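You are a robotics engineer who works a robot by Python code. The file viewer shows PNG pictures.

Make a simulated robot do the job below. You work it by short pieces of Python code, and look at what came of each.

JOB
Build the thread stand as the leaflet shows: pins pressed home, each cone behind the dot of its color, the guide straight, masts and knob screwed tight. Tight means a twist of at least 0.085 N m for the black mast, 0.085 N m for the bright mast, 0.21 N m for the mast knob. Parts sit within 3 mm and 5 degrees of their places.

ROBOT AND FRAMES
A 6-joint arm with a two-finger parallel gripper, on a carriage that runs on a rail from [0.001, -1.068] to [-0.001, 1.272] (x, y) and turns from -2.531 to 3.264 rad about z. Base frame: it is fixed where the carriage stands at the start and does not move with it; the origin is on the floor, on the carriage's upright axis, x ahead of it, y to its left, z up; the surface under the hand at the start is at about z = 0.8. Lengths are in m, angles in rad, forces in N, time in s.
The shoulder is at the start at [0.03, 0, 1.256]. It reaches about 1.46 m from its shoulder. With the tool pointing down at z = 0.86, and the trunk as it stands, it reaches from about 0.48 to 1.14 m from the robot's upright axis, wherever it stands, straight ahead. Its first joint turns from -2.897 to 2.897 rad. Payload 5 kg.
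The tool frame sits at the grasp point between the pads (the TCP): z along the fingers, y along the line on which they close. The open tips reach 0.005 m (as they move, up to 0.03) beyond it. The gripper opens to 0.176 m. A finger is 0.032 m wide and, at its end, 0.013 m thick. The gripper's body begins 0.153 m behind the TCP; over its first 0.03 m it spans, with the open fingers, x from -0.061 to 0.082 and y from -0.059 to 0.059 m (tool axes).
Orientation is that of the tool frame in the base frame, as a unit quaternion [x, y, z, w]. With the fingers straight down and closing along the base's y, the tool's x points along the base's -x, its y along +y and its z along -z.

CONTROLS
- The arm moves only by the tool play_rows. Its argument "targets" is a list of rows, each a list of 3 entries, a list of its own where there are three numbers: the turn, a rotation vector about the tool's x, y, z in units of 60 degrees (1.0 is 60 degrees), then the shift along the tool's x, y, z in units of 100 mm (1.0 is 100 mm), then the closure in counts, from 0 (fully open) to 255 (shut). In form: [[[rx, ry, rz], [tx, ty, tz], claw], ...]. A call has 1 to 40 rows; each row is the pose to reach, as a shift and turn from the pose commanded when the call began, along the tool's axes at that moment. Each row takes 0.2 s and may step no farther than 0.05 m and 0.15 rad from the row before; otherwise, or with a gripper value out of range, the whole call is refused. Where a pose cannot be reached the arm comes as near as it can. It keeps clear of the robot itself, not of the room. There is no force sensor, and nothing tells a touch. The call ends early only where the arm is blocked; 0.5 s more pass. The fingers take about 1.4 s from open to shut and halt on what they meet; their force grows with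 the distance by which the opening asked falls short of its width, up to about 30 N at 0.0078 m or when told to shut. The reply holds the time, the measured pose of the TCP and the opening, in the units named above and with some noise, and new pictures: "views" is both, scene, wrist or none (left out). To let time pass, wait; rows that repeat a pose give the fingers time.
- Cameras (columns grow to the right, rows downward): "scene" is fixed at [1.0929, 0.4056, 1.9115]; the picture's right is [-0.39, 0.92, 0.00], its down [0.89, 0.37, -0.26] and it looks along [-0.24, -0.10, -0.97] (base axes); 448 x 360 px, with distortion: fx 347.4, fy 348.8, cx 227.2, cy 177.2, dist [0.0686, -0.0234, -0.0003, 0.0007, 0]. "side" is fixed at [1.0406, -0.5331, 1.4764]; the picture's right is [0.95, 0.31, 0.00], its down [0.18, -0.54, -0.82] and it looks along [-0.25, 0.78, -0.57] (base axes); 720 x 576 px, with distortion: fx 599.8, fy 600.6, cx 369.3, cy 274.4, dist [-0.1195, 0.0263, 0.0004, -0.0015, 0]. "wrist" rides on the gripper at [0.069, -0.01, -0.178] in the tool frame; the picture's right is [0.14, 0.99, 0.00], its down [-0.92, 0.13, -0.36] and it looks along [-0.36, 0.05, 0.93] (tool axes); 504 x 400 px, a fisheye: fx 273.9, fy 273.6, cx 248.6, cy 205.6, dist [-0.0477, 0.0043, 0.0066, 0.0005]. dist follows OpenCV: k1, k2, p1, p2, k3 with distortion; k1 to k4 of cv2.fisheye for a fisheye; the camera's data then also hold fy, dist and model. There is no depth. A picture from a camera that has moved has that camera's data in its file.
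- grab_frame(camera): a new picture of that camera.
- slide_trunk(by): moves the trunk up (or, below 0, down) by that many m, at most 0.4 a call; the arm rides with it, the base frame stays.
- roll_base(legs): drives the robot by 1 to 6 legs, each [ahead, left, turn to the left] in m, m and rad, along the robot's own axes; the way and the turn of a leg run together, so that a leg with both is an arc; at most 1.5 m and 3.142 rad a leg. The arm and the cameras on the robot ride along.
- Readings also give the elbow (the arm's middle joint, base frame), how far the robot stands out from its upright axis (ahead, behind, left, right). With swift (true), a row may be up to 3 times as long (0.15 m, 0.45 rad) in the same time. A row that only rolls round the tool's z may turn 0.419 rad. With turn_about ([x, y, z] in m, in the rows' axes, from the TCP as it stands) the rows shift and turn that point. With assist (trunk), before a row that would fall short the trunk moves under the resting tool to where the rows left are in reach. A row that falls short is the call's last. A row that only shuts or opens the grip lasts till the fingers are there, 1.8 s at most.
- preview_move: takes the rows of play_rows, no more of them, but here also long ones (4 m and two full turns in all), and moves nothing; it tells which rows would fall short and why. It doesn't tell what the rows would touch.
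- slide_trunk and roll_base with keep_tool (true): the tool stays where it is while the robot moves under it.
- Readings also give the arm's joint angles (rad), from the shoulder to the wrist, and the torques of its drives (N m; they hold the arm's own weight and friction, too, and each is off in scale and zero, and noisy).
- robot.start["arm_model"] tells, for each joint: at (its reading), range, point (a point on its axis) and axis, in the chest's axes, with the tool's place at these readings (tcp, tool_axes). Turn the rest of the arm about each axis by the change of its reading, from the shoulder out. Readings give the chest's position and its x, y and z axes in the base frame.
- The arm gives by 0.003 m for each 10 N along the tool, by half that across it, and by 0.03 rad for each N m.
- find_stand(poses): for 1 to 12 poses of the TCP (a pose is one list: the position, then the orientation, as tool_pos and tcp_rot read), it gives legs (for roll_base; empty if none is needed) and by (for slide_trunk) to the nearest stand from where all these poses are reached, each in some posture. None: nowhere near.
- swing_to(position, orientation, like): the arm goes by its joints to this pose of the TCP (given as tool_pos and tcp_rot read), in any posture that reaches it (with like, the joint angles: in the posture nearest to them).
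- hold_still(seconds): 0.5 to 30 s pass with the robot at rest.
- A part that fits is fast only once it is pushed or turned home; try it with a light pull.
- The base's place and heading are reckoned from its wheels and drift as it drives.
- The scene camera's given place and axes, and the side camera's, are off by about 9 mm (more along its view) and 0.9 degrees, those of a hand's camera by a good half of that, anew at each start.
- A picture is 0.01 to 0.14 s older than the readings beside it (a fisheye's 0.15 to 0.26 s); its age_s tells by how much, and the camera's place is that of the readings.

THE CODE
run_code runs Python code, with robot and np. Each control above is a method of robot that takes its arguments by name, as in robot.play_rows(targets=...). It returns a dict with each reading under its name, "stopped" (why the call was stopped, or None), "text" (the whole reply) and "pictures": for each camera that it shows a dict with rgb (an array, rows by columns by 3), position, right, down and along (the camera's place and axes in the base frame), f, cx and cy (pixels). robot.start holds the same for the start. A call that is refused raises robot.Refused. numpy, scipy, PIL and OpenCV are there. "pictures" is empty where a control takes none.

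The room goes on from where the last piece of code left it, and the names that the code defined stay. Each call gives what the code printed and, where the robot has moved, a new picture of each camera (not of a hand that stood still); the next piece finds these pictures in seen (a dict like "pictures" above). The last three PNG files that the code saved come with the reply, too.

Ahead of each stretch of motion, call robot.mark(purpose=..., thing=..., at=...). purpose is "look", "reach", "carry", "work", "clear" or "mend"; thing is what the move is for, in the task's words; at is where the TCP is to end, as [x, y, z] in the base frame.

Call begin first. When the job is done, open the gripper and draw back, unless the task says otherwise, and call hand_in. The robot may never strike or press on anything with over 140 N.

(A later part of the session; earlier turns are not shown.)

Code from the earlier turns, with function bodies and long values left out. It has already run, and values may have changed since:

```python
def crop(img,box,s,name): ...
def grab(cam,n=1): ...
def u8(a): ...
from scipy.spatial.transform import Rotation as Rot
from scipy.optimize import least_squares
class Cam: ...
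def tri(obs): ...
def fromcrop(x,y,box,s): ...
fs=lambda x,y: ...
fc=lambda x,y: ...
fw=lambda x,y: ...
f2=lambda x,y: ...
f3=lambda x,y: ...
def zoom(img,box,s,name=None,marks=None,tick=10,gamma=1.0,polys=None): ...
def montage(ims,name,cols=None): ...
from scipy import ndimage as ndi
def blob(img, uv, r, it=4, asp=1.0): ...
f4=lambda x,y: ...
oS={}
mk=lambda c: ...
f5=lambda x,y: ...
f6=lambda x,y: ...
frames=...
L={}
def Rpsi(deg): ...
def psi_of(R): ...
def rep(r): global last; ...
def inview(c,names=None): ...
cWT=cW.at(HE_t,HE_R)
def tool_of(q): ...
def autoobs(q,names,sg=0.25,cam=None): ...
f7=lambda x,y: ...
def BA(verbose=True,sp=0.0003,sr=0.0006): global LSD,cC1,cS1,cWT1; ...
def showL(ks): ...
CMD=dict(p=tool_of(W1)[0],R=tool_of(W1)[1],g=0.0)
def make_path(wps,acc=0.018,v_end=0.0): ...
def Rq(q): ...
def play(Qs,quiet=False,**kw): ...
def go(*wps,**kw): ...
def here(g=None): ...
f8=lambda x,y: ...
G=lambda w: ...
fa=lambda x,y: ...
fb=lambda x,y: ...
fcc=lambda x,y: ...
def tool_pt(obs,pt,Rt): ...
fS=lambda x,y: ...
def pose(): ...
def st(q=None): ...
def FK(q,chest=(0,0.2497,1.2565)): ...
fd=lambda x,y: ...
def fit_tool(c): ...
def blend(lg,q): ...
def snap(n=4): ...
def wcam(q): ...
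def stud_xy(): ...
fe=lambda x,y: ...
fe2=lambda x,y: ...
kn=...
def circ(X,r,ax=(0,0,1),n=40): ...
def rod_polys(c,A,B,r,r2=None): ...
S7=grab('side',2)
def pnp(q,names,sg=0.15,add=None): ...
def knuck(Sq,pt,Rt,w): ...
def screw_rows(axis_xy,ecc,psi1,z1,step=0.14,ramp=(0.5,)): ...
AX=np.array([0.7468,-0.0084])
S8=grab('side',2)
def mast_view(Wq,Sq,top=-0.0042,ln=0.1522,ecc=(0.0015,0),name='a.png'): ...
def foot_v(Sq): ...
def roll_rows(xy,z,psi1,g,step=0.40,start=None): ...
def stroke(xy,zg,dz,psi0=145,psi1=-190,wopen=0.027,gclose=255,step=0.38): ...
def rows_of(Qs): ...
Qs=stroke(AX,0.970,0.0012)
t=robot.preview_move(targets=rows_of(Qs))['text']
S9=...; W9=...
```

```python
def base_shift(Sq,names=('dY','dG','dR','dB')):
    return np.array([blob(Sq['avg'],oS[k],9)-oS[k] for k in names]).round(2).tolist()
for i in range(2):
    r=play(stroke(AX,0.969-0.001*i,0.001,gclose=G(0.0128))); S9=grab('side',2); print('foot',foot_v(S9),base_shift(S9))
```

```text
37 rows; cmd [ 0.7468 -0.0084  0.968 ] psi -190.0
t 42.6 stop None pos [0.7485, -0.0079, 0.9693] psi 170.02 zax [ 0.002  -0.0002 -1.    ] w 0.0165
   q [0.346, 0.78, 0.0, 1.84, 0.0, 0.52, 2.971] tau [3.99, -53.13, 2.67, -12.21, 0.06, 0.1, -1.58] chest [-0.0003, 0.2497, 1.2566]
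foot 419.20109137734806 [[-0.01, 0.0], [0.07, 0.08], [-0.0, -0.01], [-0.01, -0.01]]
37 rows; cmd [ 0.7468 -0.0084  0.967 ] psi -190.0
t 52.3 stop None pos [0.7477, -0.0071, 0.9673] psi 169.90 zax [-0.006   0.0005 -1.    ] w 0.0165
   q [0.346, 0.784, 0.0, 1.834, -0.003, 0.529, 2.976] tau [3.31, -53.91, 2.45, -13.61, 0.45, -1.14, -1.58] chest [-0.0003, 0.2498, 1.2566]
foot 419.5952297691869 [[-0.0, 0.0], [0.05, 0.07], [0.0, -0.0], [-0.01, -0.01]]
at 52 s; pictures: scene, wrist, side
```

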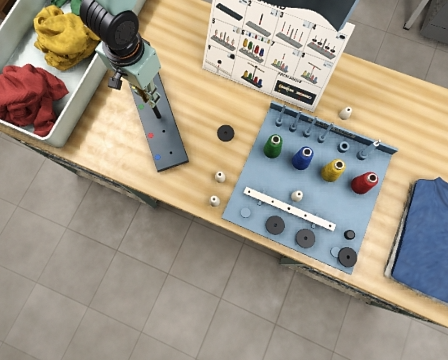

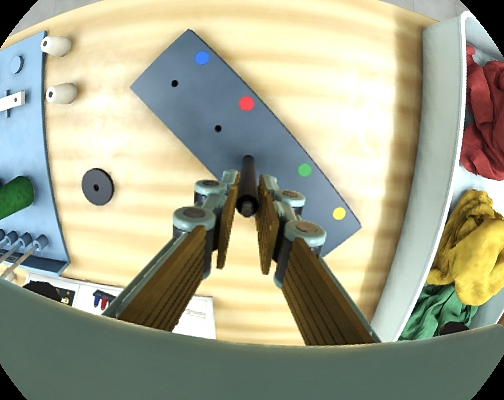

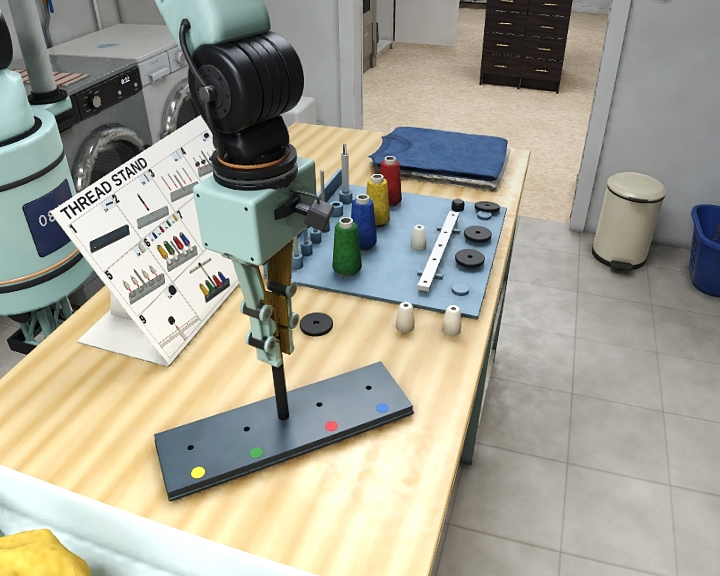

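```python
r=play(stroke(AX,0.967,0.001,gclose=G(0.0128))); S9=grab('side',2); print('foot',foot_v(S9),base_shift(S9))
W9=snap(2); mast_view(W9,S9,ecc=(0,0))
```

```text
37 rows; cmd [ 0.7468 -0.0084  0.966 ] psi -190.0
t 62.8 stop None pos [0.7478, -0.0074, 0.9674] psi 170.13 zax [ 0.0002  0.002  -1.    ] w 0.0165
   q [0.347, 0.782, 0.0, 1.838, 0.005, 0.522, 2.965] tau [6.28, -53.58, 1.86, -12.46, -0.64, -0.18, -1.02] chest [-0.0002, 0.25, 1.2566]
foot 420.0198386810953 [[-0.01, -0.0], [0.05, 0.07], [0.0, -0.01], [-0.02, -0.01]]
act [ 0.748  -0.0086  0.967 ] err mm [ 1.2 -0.2  1. ] rot err mrad [ 2.9 -0.7  0. ]
model top/foot [ 0.748  -0.0086  0.9712] [ 0.7481 -0.0082  0.819 ]
at 63 s; pictures: scene, wrist, side, a.png
```

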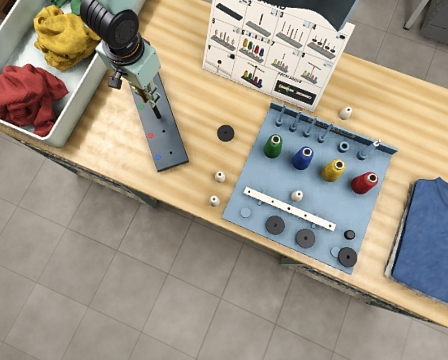

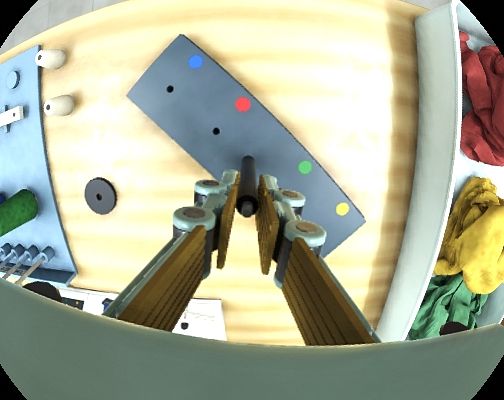

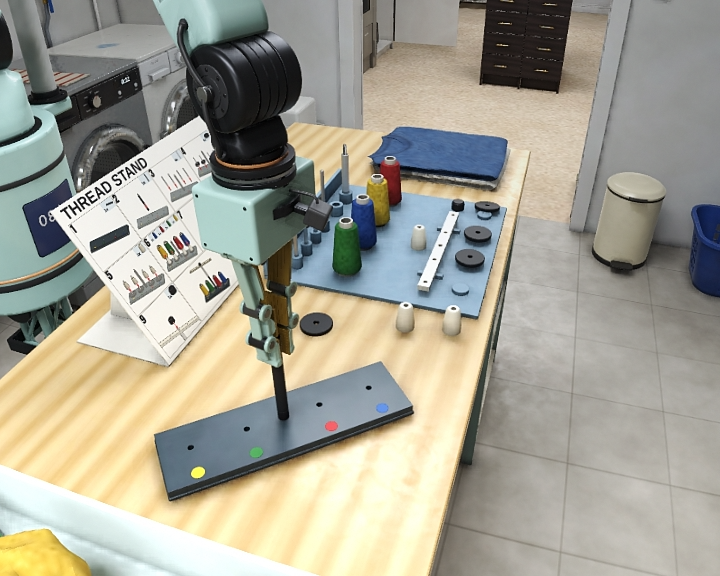

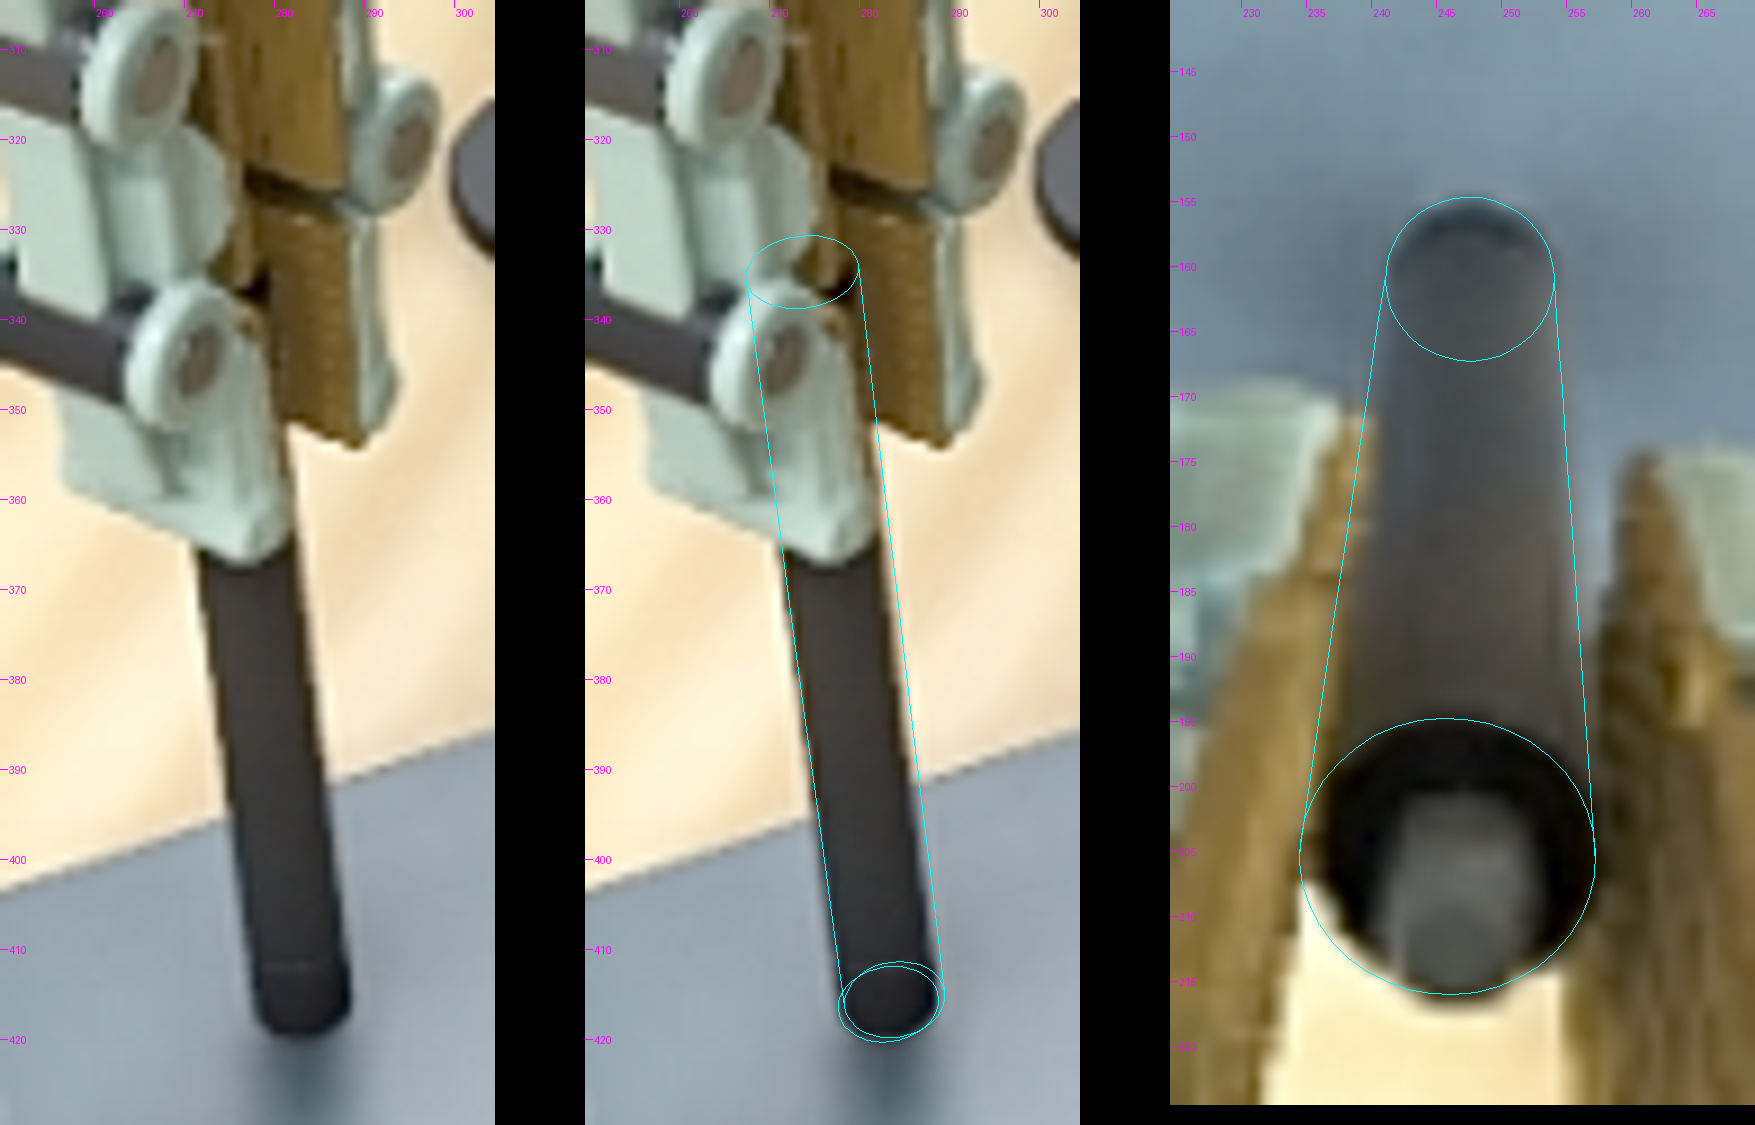

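```python
a=here(G(0.027)); B_=roll_rows(AX,0.966,100,G(0.027),start=a); c_=B_[-1].copy(); c_[6]=255
r=play(np.vstack([a,B_,c_]))
r=play(roll_rows(AX,0.9658,82,255,step=0.08)); S9=grab('side',2); print('foot',foot_v(S9),base_shift(S9))
```

```text
17 rows; cmd [ 0.7468 -0.0084  0.966 ] psi 100.0
t 67.9 stop None pos [0.7477, -0.0088, 0.9666] psi 100.30 zax [-0.0041 -0.0018 -1.    ] w 0.0165
   q [0.346, 0.785, 0.0, 1.834, -0.007, 0.525, -2.087] tau [3.33, -53.84, 2.15, -12.75, 0.19, -0.4, -1.3] chest [-0.0003, 0.2498, 1.2566]
6 rows; cmd [ 0.7468 -0.0084  0.9658] psi 82.0
t 69.3 stop None pos [0.7474, -0.0088, 0.9667] psi 82.46 zax [-0.0041  0.0017 -1.    ] w 0.0165
   q [0.346, 0.785, 0.0, 1.836, -0.003, 0.524, -1.782] tau [3.82, -55.45, 2.18, -14.52, 0.64, -1.41, -1.18] chest [-0.0003, 0.2498, 1.2566]
foot 420.0171755222064 [[-0.0, 0.01], [0.05, 0.09], [-0.0, -0.01], [-0.01, -0.01]]
at 69 s; pictures: scene, wrist, side
```

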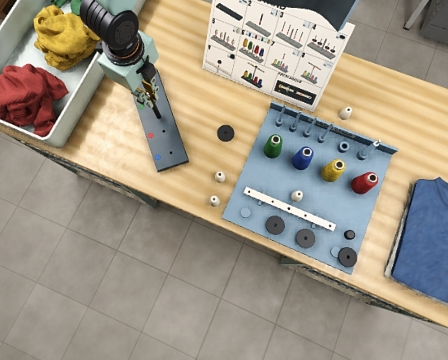

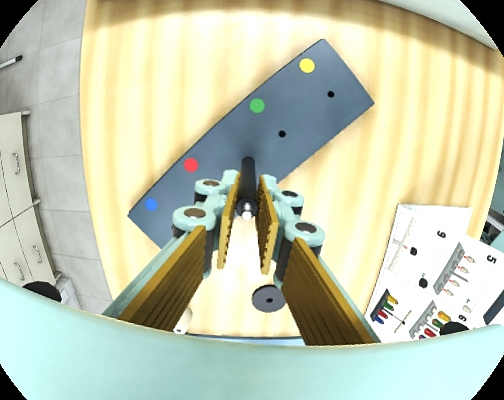

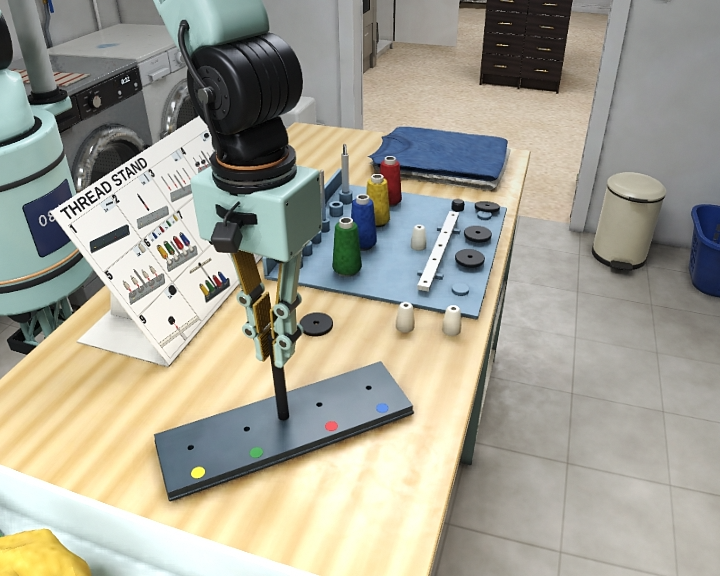

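```python
r=play(roll_rows(AX,0.9656,20,255,step=0.16)); S9=grab('side',2); print('foot',foot_v(S9),base_shift(S9))
```

```text
9 rows; cmd [ 0.7468 -0.0084  0.9656] psi 20.0
t 71.4 stop None pos [0.7473, -0.0078, 0.9659] psi 20.39 zax [-0.0036 -0.0027 -1.    ] w 0.0165
   q [0.346, 0.784, 0.0, 1.84, -0.007, 0.52, -0.695] tau [5.18, -53.82, 2.55, -13.83, -0.11, -0.9, -1.18] chest [-0.0003, 0.2499, 1.2566]
foot 419.9952722826068 [[-0.01, 0.0], [0.04, 0.09], [-0.0, -0.01], [-0.01, -0.01]]
at 71 s; pictures: scene, wrist, side
```

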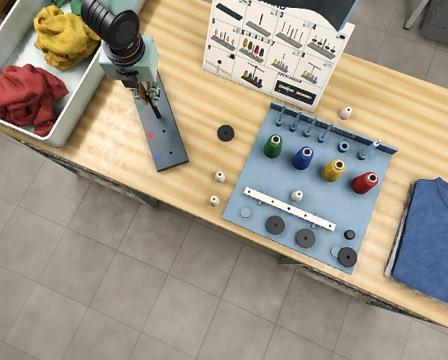

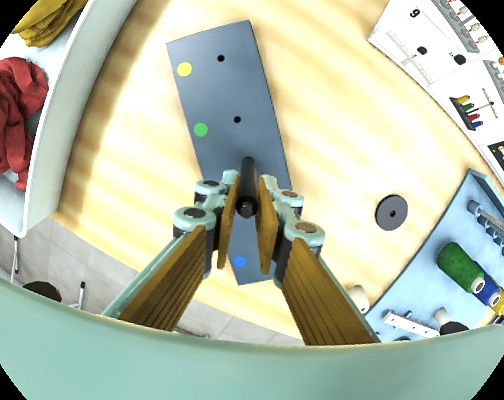

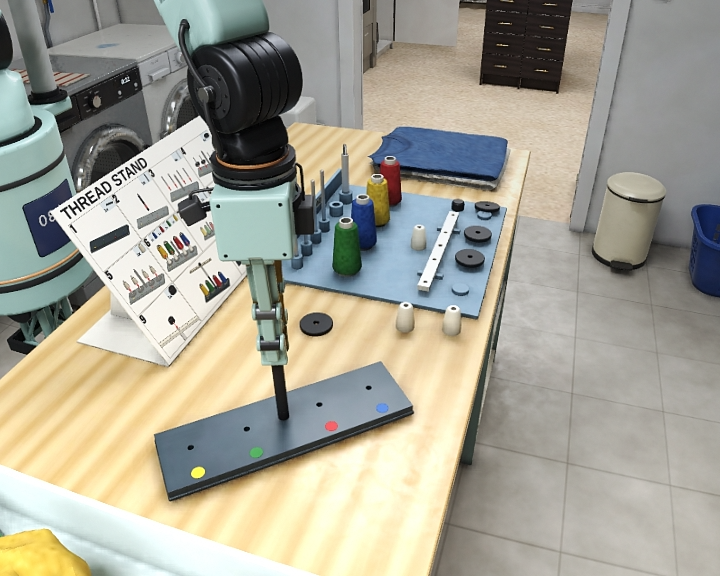

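```python
import inspect
# symmetric knuckle caps and the gripped mast's top as constraints on the hand camera
SYM=[(kn[0][0],kn[0][1],-0.016),(kn[1][0],kn[1][1],-0.066)]
YZERO=[(np.array([247.2,211.6]),-0.0175)]
_ls=least_squares
def least_squares_ba(res,x0,**kw):
    def r2(x):
        cw=cWT.moved(x[12:15],x[15:18]); e=[]
        for a,b,z in SYM:
            A=cw.onz(a,z);B=cw.onz(b,z); e+=[(A[1]+B[1])/2/0.00015,(A[0]-B[0])/0.0003]
        for a,z in YZERO: e.append(cw.onz(a,z)[1]/0.0002)
        return np.r_[res(x),e]
    return _ls(r2,x0,**kw)
def BA2(**kw):
    global least_squares
    least_squares=least_squares_ba
    try: BA(sp=0.0006,sr=0.0012,**kw)
    finally: least_squares=_ls
frames['f4']['w']=1.5
BA2(); showL('hY hG hR hB P0 P1 P2 P3 T0')
print([(cWT1.onz(a,z),cWT1.onz(b,z)) for a,b,z in SYM])
def settle(Qs,fr=(0.0025,0.0006)):
    """ease the last step out, so that the hand camera's late picture is sharp"""
    prev=Qs[-2] if len(Qs)>1 else here(); d=Qs[-1]-prev; n=max(np.linalg.norm(d[:3]),abs(d[3])*0.33,1e-9)
    ex=[Qs[-1]-d*min(0.5,f/n) for f in fr[:1]]+[Qs[-1]-d*min(0.12,fr[1]/n)]
    return np.vstack([Qs[:-1]]+ex+[Qs[-1]])
PSI=43.2
uu=np.array([np.cos(np.radians(PSI)),np.sin(np.radians(PSI)),0]); nn=np.array([-uu[1],uu[0],0])
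robot.mark(purpose='clear',thing='black mast',at=[0.7468,-0.0084,1.03])
P=L['P0']
r=play([here(G(0.030))],quiet=True)
robot.mark(purpose='reach',thing='pin',at=[P[0],P[1],0.99])
Qs=make_path([dict(p=[*AX,1.045],r=0.02),dict(p=[P[0],P[1],1.03],psi=PSI,g=G(0.026),r=0.03),dict(p=[P[0],P[1],0.99],v=0.025)])
print(Qs[:,:3].round(3).tolist())
r=play(settle(Qs)); Wq=snap(4); c=wcam(Wq)
zoom(Wq['avg'],(130,60,370,300),5,'a.png',inview(c),tick=10)
```

```text
cost 79.90692127122173 n 342
S [0.0035 0.0044 0.0039 0.0021 0.0048 0.0041] +- [0.0015 0.0011 0.0016 0.001  0.0013 0.0011]
C [-0.0043  0.0043 -0.0019 -0.0125 -0.0072 -0.0112] +- [0.0028 0.0031 0.0015 0.0027 0.0024 0.0013]
W [ 0.0022  0.002  -0.0056  0.0016 -0.0037 -0.0035] +- [0.0002 0.0005 0.0007 0.0012 0.0011 0.0012]
S 51 rms 0.19 [] 
C 51 rms 0.32 [] 
f0 18 rms 0.46 [] [-0.46 -0.31 -0.36  0.32  0.3  -0.47]
f1 24 rms 0.28 [] [ 0.23  1.32 -0.44 -0.47 -0.23  0.42]
f2 22 rms 0.34 [] [ 0.25 -0.32  0.36 -0.55 -0.1  -0.45]
f3 22 rms 0.20 [] [-0.22 -0.09 -0.06  0.85 -0.2   0.66]
f4 11 rms 0.16 [] [ 0.02  0.21  0.73 -0.54  0.43 -0.51]
f6 10 rms 0.05 [] [-0.31 -0.58 -0.11 -0.4   0.32 -0.3 ]
toolW [[0.1, 0.1], [0.5, 0.5], [0.0, -0.2], [-0.1, -0.1]]
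toolF [[-0.0, 0.2], [-0.5, 0.1], [0.7, -1.6], [1.0, -0.3], [0.6, 0.0]]
hY [ 0.6485 -0.1008  0.8175] [0.6 0.7 0.9]
hG [ 0.707  -0.046   0.8175] [0.5 0.6 0.9]
hR [0.7872 0.0293 0.8174] [0.5 0.6 0.9]
hB [0.8458 0.0841 0.8175] [0.5 0.6 0.9]
P0 [0.6047 0.3718 0.9478] [0.5 0.6 0.9]
P1 [0.6047 0.4216 0.9478] [0.5 0.6 0.9]
P2 [0.6045 0.4719 0.9478] [0.5 0.5 0.9]
P3 [0.6043 0.5218 0.9478] [0.5 0.5 0.9]
T0 [0.9739 0.3221 0.8043] [0.9 1.2 1.3]
[(array([ 0.0169, -0.0257, -0.016 ]), array([ 0.0176,  0.026 , -0.016 ])), (array([ 0.0172, -0.0267, -0.066 ]), array([ 0.0169,  0.0265, -0.066 ]))]
[[0.747, -0.008, 0.982], [0.747, -0.008, 1.017], [0.738, 0.016, 1.044], [0.721, 0.059, 1.042], [0.705, 0.103, 1.041], [0.689, 0.147, 1.039], [0.673, 0.19, 1.037], [0.656, 0.234, 1.035], [0.64, 0.277, 1.034], [0.624, 0.321, 1.032], [0.608, 0.362, 1.027], [0.605, 0.372, 1.003], [0.605, 0.372, 0.99]]
15 rows; cmd [0.6047 0.3718 0.99  ] psi 43.2
t 75.5 stop None pos [0.6039, 0.3721, 0.9889] psi 43.33 zax [ 0.0019  0.0007 -1.    ] w 0.0254
   q [-0.206, 0.614, 0.0, 2.243, 0.0, 0.283, -0.55] tau [4.3, -43.07, 2.42, -9.4, 0.22, 0.17, -1.35] chest [0.0, 0.2499, 1.2566]
act [0.6041 0.3705 0.9893] err mm [-0.6 -1.3 -0.7] rot err mrad [-0.1 -1.9  2.6]
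at 75 s; pictures: scene, wrist, side, a.png
```

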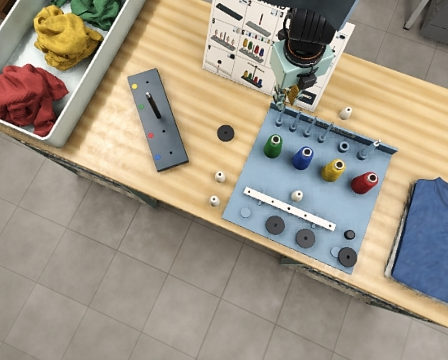

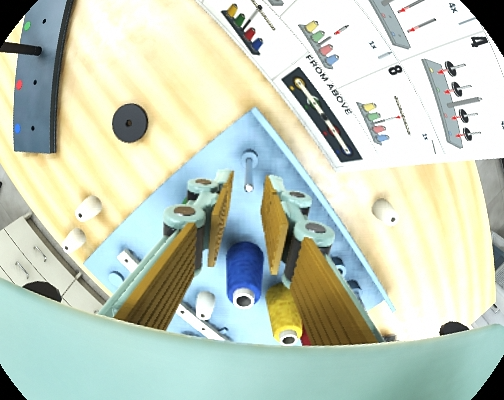

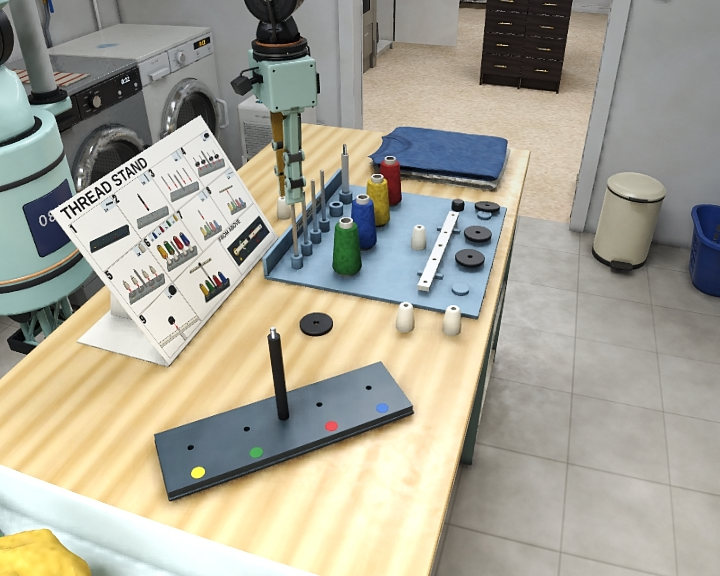

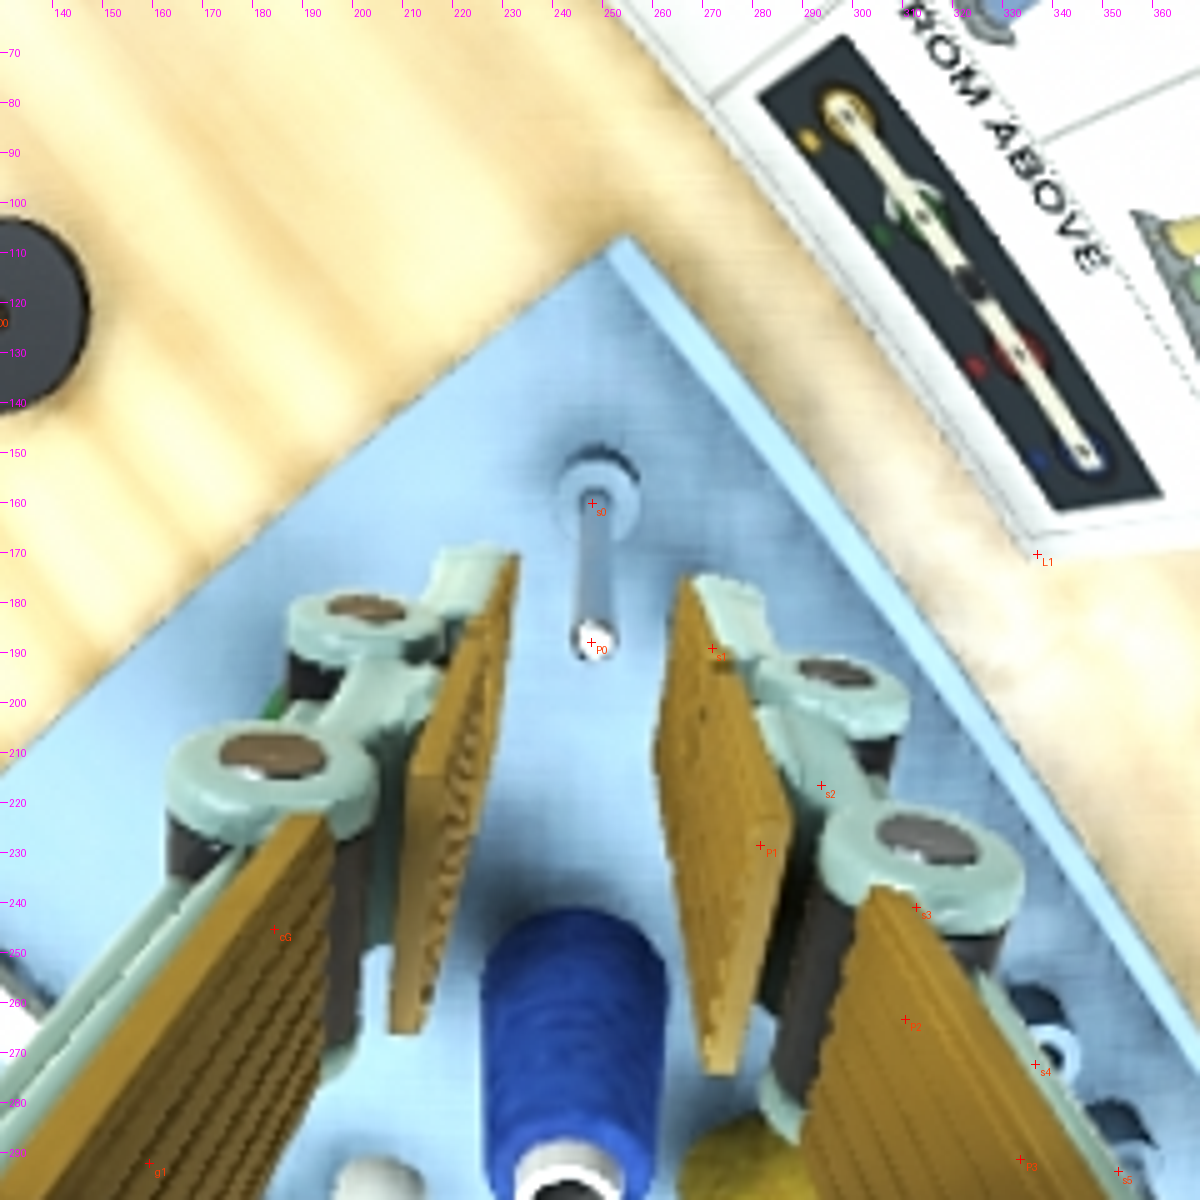

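```python
o={'P0':(fromcrop(594,640,(130,60),5),0.3),'s0':(fromcrop(596,502,(130,60),5),0.4)}
for k in ('cB','cY'): o[k]=(blob(Wq['avg'],c.proj(L[k]),9 if k=='cB' else 7,asp=0.8),0.6)
o.update(autoobs(Wq,['H3','hB','hR','dR','dB','H0'],0.4))
frames['f8']=dict(cam=Wq['cam'],obs=o); BA2(verbose=False); showL('P0 P1 P2 P3 H3')
print('pin in tool',cWT1.onz(o['P0'][0],Wq['T'][0][2]-L['P0'][2]))
zoom(Wq['avg'],(0,60,420,350),3,'b.png',{k:v[0] for k,v in o.items()},tick=20)
P=L['P0']+[0.0004,0.0008,0]
robot.mark(purpose='reach',thing='pin',at=[P[0],P[1],0.947])
Qs=make_path([dict(p=[P[0],P[1],0.947],v=0.02,g=G(0.02))]); c_=Qs[-1].copy(); c_[6]=255
r=play(np.vstack([Qs,c_]))
H=L['hY']
robot.mark(purpose='carry',thing='pin',at=[H[0],H[1],0.985])
def carry_pin(H,zh=0.985):
    x,y=CMD['p'][:2]
    return settle(make_path([dict(p=[x,y,0.98],v=0.018,r=0.002),dict(p=[x,y,1.015],r=0.02),dict(p=[0.606,0.28,1.015],r=0.08),dict(p=[*(H+0.07*nn)[:2],1.01],r=0.05),dict(p=[H[0],H[1],1.005],r=0.012),dict(p=[H[0],H[1],zh],v=0.02)]))
Qs=carry_pin(H); print(Qs[:,:3].round(3).tolist())
r=play(Qs); Wq=snap(5); Sq=grab('side',2); c=wcam(Wq)
zoom(Wq['avg'],(190,120,300,240),10,'a.png',inview(c),tick=10)
u,v=cS1.proj(H); zoom(Sq['avg'],(u-50,v-130,u+40,v+30),7,'c.png')
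```

```text
P0 [0.6044 0.3719 0.9475] [0.4 0.5 0.9]
P1 [0.6046 0.4217 0.9475] [0.5 0.5 0.9]
P2 [0.6044 0.472  0.9475] [0.4 0.5 0.9]
P3 [0.6043 0.5219 0.9475] [0.4 0.5 0.9]
H3 [0.4868 0.5655 0.8438] [0.7 0.8 0.9]
pin in tool [-0.001   0.001   0.0418]
4 rows; cmd [0.6048 0.3727 0.947 ] psi 43.2
t 77.1 stop None pos [0.605, 0.3726, 0.9453] psi 43.43 zax [-0.0019 -0.0007 -1.    ] w 0.0075
   q [-0.208, 0.686, 0.0, 2.246, 0.003, 0.211, -0.552] tau [4.09, -44.16, 2.52, -8.64, 0.14, -0.07, -1.32] chest [-0.0003, 0.2498, 1.2566]
[[0.605, 0.373, 0.962], [0.605, 0.373, 0.98], [0.605, 0.37, 1.008], [0.605, 0.328, 1.015], [0.606, 0.282, 1.015], [0.605, 0.235, 1.014], [0.605, 0.189, 1.014], [0.604, 0.142, 1.013], [0.603, 0.096, 1.012], [0.602, 0.049, 1.011], [0.601, 0.003, 1.011], [0.607, -0.043, 1.01], [0.63, -0.081, 1.007], [0.648, -0.101, 0.998], [0.648, -0.101, 0.987], [0.649, -0.101, 0.986], [0.649, -0.101, 0.985]]
17 rows; cmd [ 0.6485 -0.1007  0.985 ] psi 43.2
t 80.9 stop None pos [0.6496, -0.1005, 0.9869] psi 43.43 zax [-0.0019 -0.0007 -1.    ] w 0.0075
   q [0.517, 0.716, 0.0, 1.955, -0.003, 0.473, -1.271] tau [4.16, -50.23, 2.24, -11.94, 0.08, 0.08, -1.24] chest [-0.0002, 0.2497, 1.2566]
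act [ 0.6491 -0.1025  0.9857] err mm [ 0.6 -1.7  0.7] rot err mrad [-0.6  2.9  3.5]
at 81 s; pictures: scene, wrist, side, b.png, a.png, c.png
```

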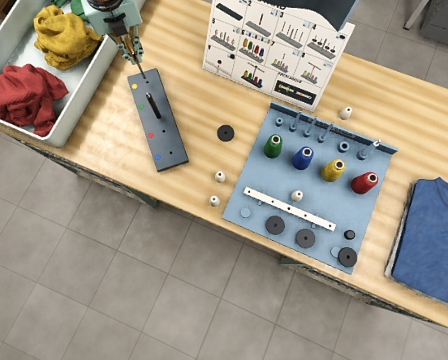

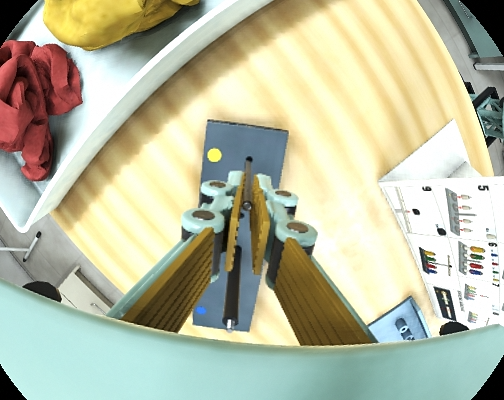

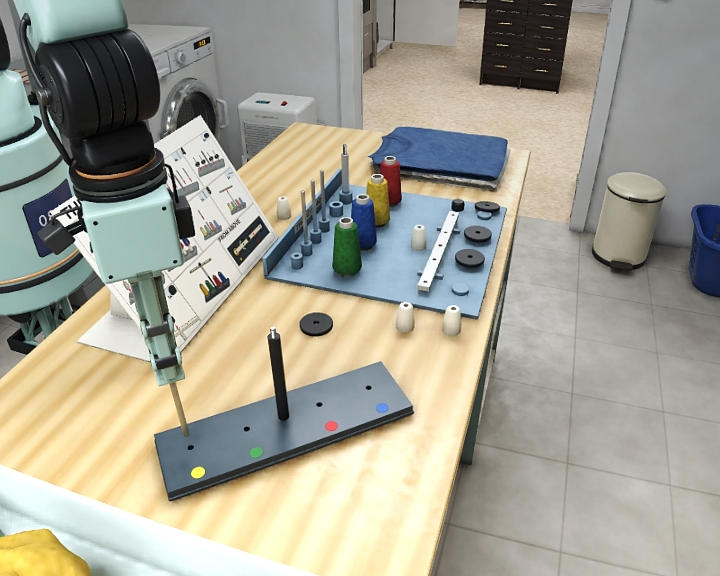

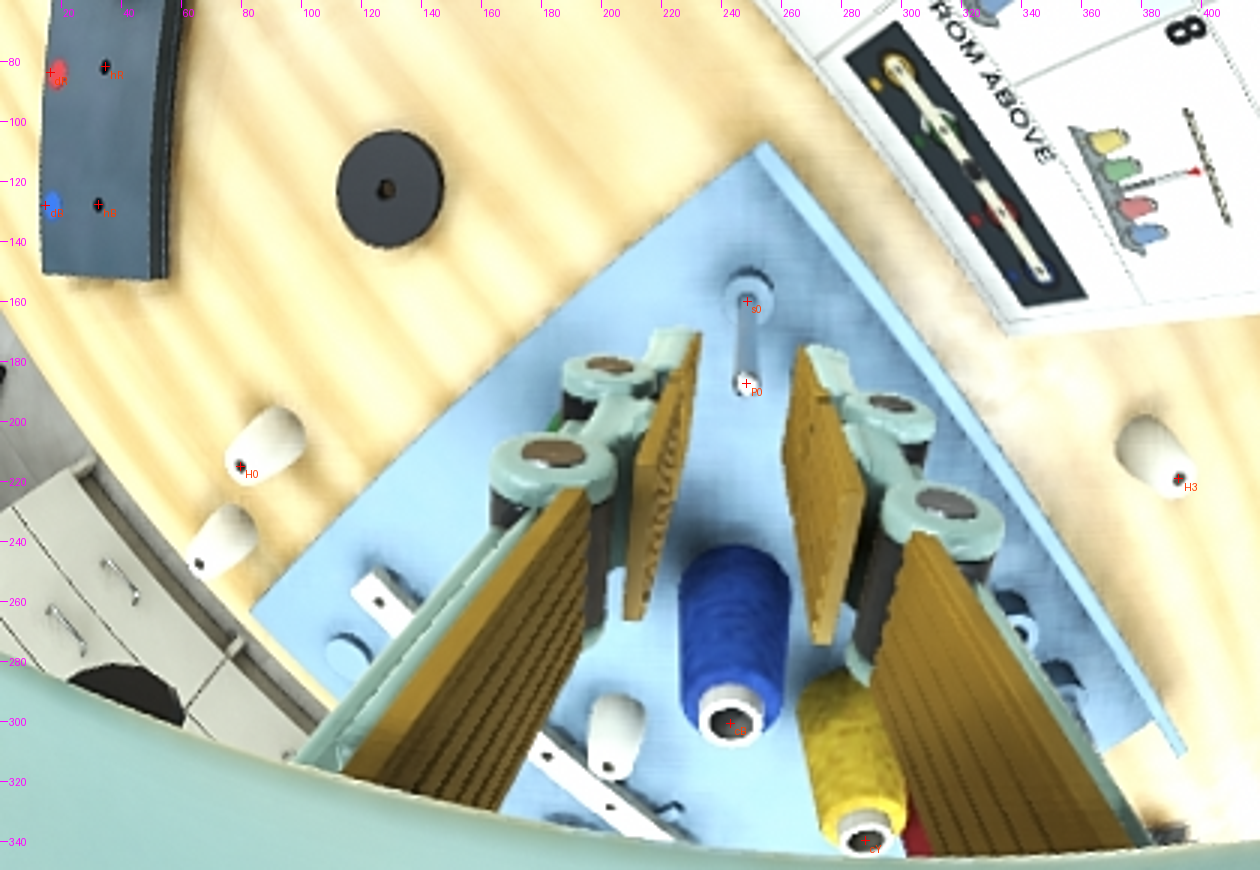

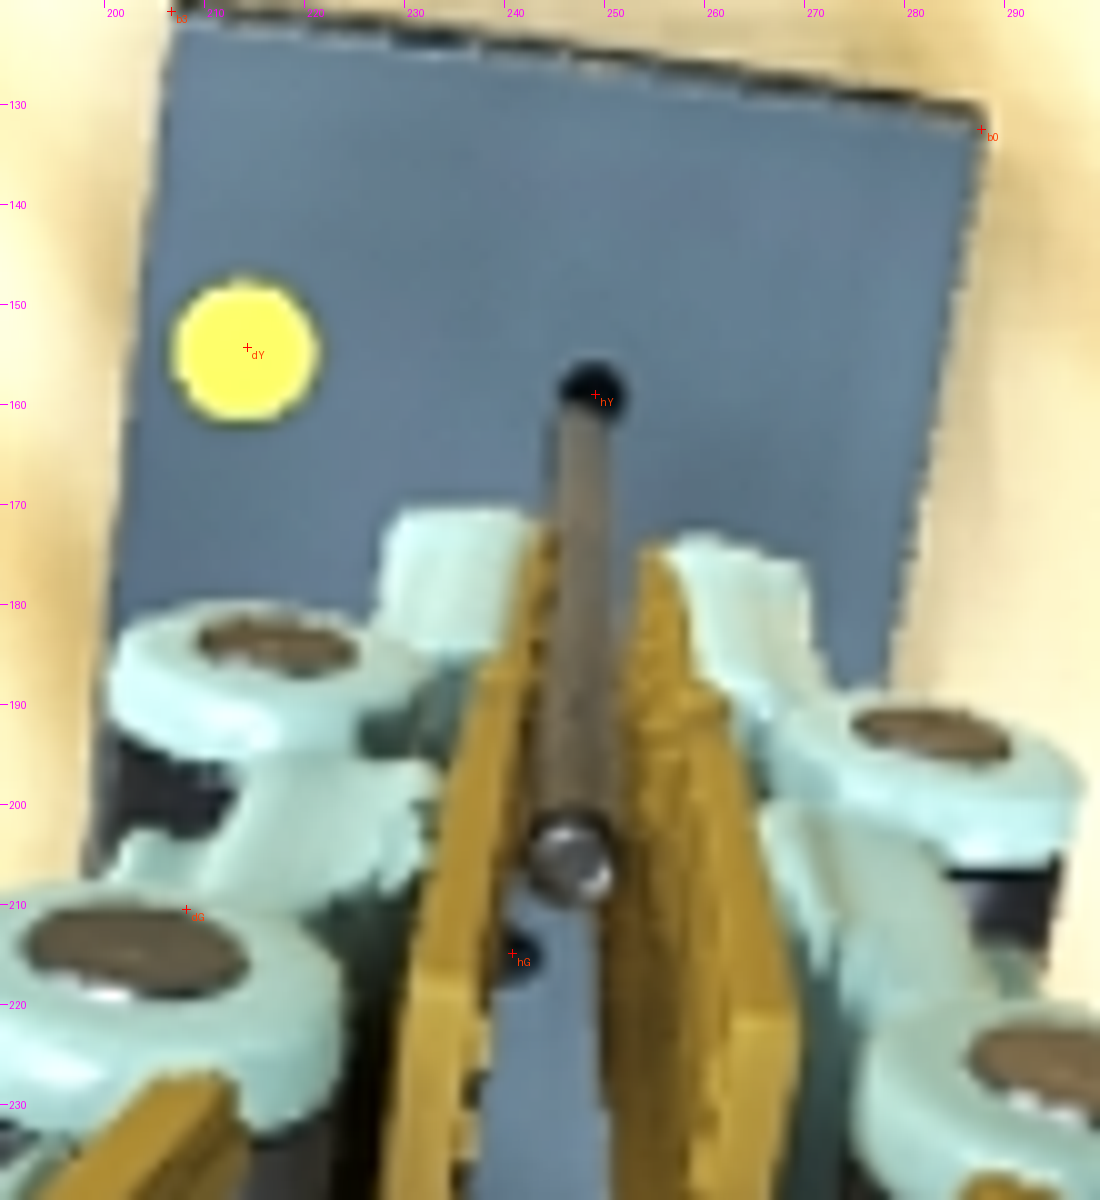

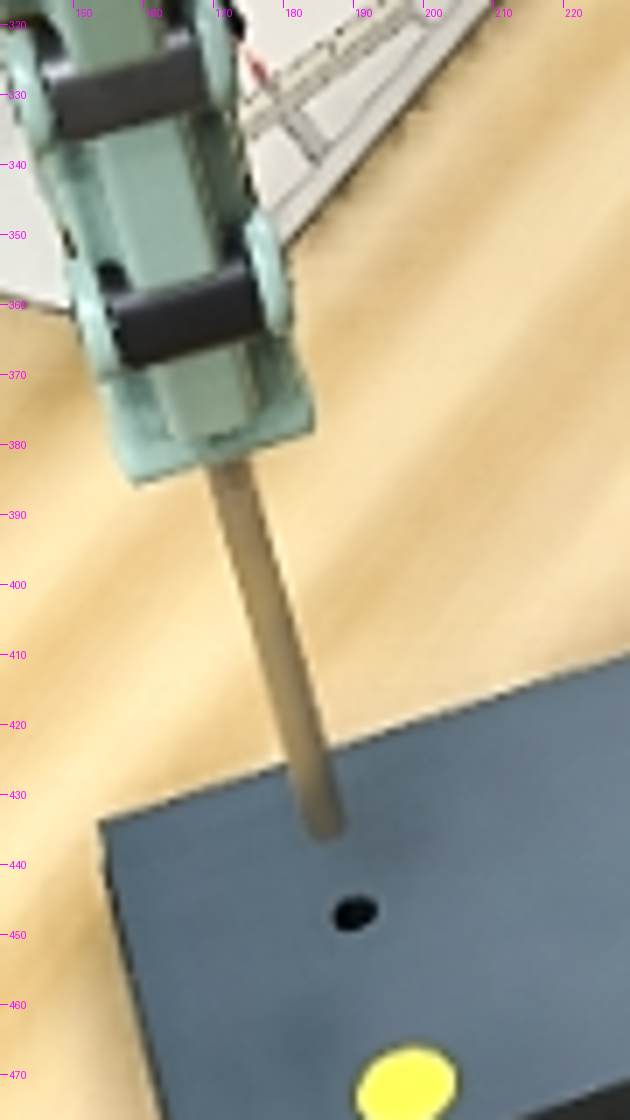

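```python
for k in ('dR','dB'): frames['f8']['obs'].pop(k)
def rod_off(img,c,A,B,r,ss):
    """offset (m) of a rod's seen centre line from the line A-B, across the view; n is the direction of that offset"""
    ax=(B-A)/np.linalg.norm(B-A); out=[]
    for s in ss:
        X=A+(B-A)*s; n=np.cross(ax,c.t-X); n/=np.linalg.norm(n); t=np.arange(-r-0.004,r+0.004,0.0001); pr=0
        for ds in(-1,0,1):
            uv=c.proj(X+ax*ds*0.0015+t[:,None]*n); pr=pr+np.stack([ndi.map_coordinates(img[...,k],[uv[:,1],uv[:,0]],order=3,mode='nearest') for k in range(3)],1)
        g=np.linalg.norm(np.gradient(ndi.gaussian_filter1d(pr,3,axis=0),axis=0),axis=1); e=[]
        for sg in(-1,1):
            m=np.abs(t-sg*r)<0.0028; i=np.argmax(g*m); w=np.clip(g-0.6*g[i],0,None)*(np.abs(t-t[i])<0.0015); e.append((t*w).sum()/w.sum())
        out.append(((e[0]+e[1])/2,e[1]-e[0]))
    return np.array(out),n
def foot_xy(Wq,Sq,c,A,B,r,sw=(0.55,0.62,0.7,0.78),ss=(0.75,0.8,0.85,0.9,0.94)):
    ow,nw=rod_off(Wq['avg'],c,A,B,r,sw); os_,ns=rod_off(Sq['avg'],cS1,A,B,r,ss)
    print('wrist off/width',(ow*1000).round(1).tolist(),'\nside',(os_*1000).round(1).tolist())
    d=np.linalg.solve(np.array([nw[:2],ns[:2]]),[np.median(ow[:,0]),np.median(os_[-3:,0])]); return B[:2]+d
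c=pnp(Wq,['dY']); pt,Rt=fit_tool(c)
A=pt+Rt@[0,0,-0.001];B=pt+Rt@[0,0,0.142]
F=foot_xy(Wq,Sq,c,A,B,0.0035); print('foot',F,'hole',H,'miss mm',(H[:2]-F)*1000, 'top in tool',cWT1.onz(fromcrop(572,858,(190,120),10),-0.001))
B2=np.r_[F,B[2]]
montage([zoom(Wq['avg'],(230,145,265,215),14,None,None,5,0.8,rod_polys(c,A,B2,0.0035)+[c.proj(circ(H,0.004))]),zoom(Sq['avg'],(u-25,v-70,u+15,v+10),12,None,None,10,0.8,rod_polys(cS1,A,B2,0.0035)+[cS1.proj(circ(H,0.004))])],'a.png')
```

```text
pnp [-0.6 -0.1 -0.1 -0.1  0.3 -0.1] res [0.02]
wrist off/width [[-0.3, 11.9], [-0.7, 7.0], [-1.8, 9.6], [0.0, 5.8]] 
side [[-1.1, 7.8], [-1.1, 7.8], [-1.5, 7.3], [-1.0, 8.2], [-1.2, 7.4]]
foot [ 0.6492 -0.1021] hole [ 0.6485 -0.1007  0.8175] miss mm [-0.7025  1.3794] top in tool [-0.001  0.    -0.001]
at 81 s; pictures: a.png
```

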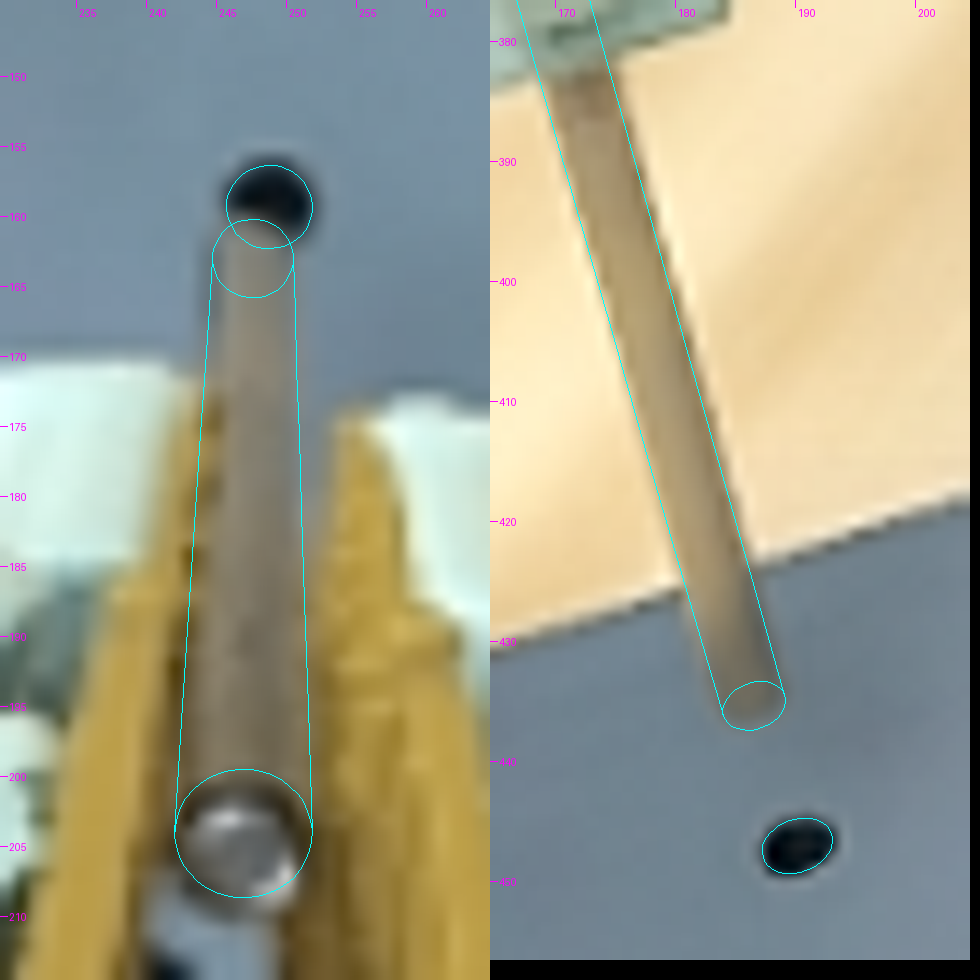

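```python
xy=CMD['p'][:2]+[-0.0005,0.0011]
robot.mark(purpose='carry',thing='pin',at=[xy[0],xy[1],0.9545])
r=play(make_path([dict(p=[*xy,0.965],v=0.012,r=0.002),dict(p=[*xy,0.9545],v=0.004)]))
Wq=snap(3); Sq=grab('side',2); c=wcam(Wq); pt,Rt=Wq['T']
A=pt+Rt@[-0.001,0,-0.001];B=pt+Rt@[-0.001,0,0.142]
montage([zoom(Wq['avg'],(230,145,265,215),14,None,None,5,0.8,rod_polys(c,A,B,0.0035)+[c.proj(circ(H,0.004))]),zoom(Sq['avg'],(u-25,v-70,u+15,v+10),12,None,None,10,0.8),zoom(Sq['avg'],(u-25,v-70,u+15,v+10),12,None,None,10,0.8,rod_polys(cS1,A,B,0.0035)+[cS1.proj(circ(H,0.004))])],'a.png')
```

```text
5 rows; cmd [ 0.648  -0.0996  0.9545] psi 43.2
t 82.3 stop None pos [0.6485, -0.0997, 0.956] psi 43.43 zax [ 0.  0. -1.] w 0.0075
   q [0.515, 0.754, 0.0, 1.965, -0.005, 0.424, -1.265] tau [4.32, -49.99, 2.44, -11.26, 0.16, 0.01, -1.43] chest [-0.0003, 0.2498, 1.2566]
act [ 0.6482 -0.1005  0.9559] err mm [ 0.2 -0.8  1.4] rot err mrad [-1.4  1.8  2.5]
at 82 s; pictures: scene, wrist, side, a.png
```

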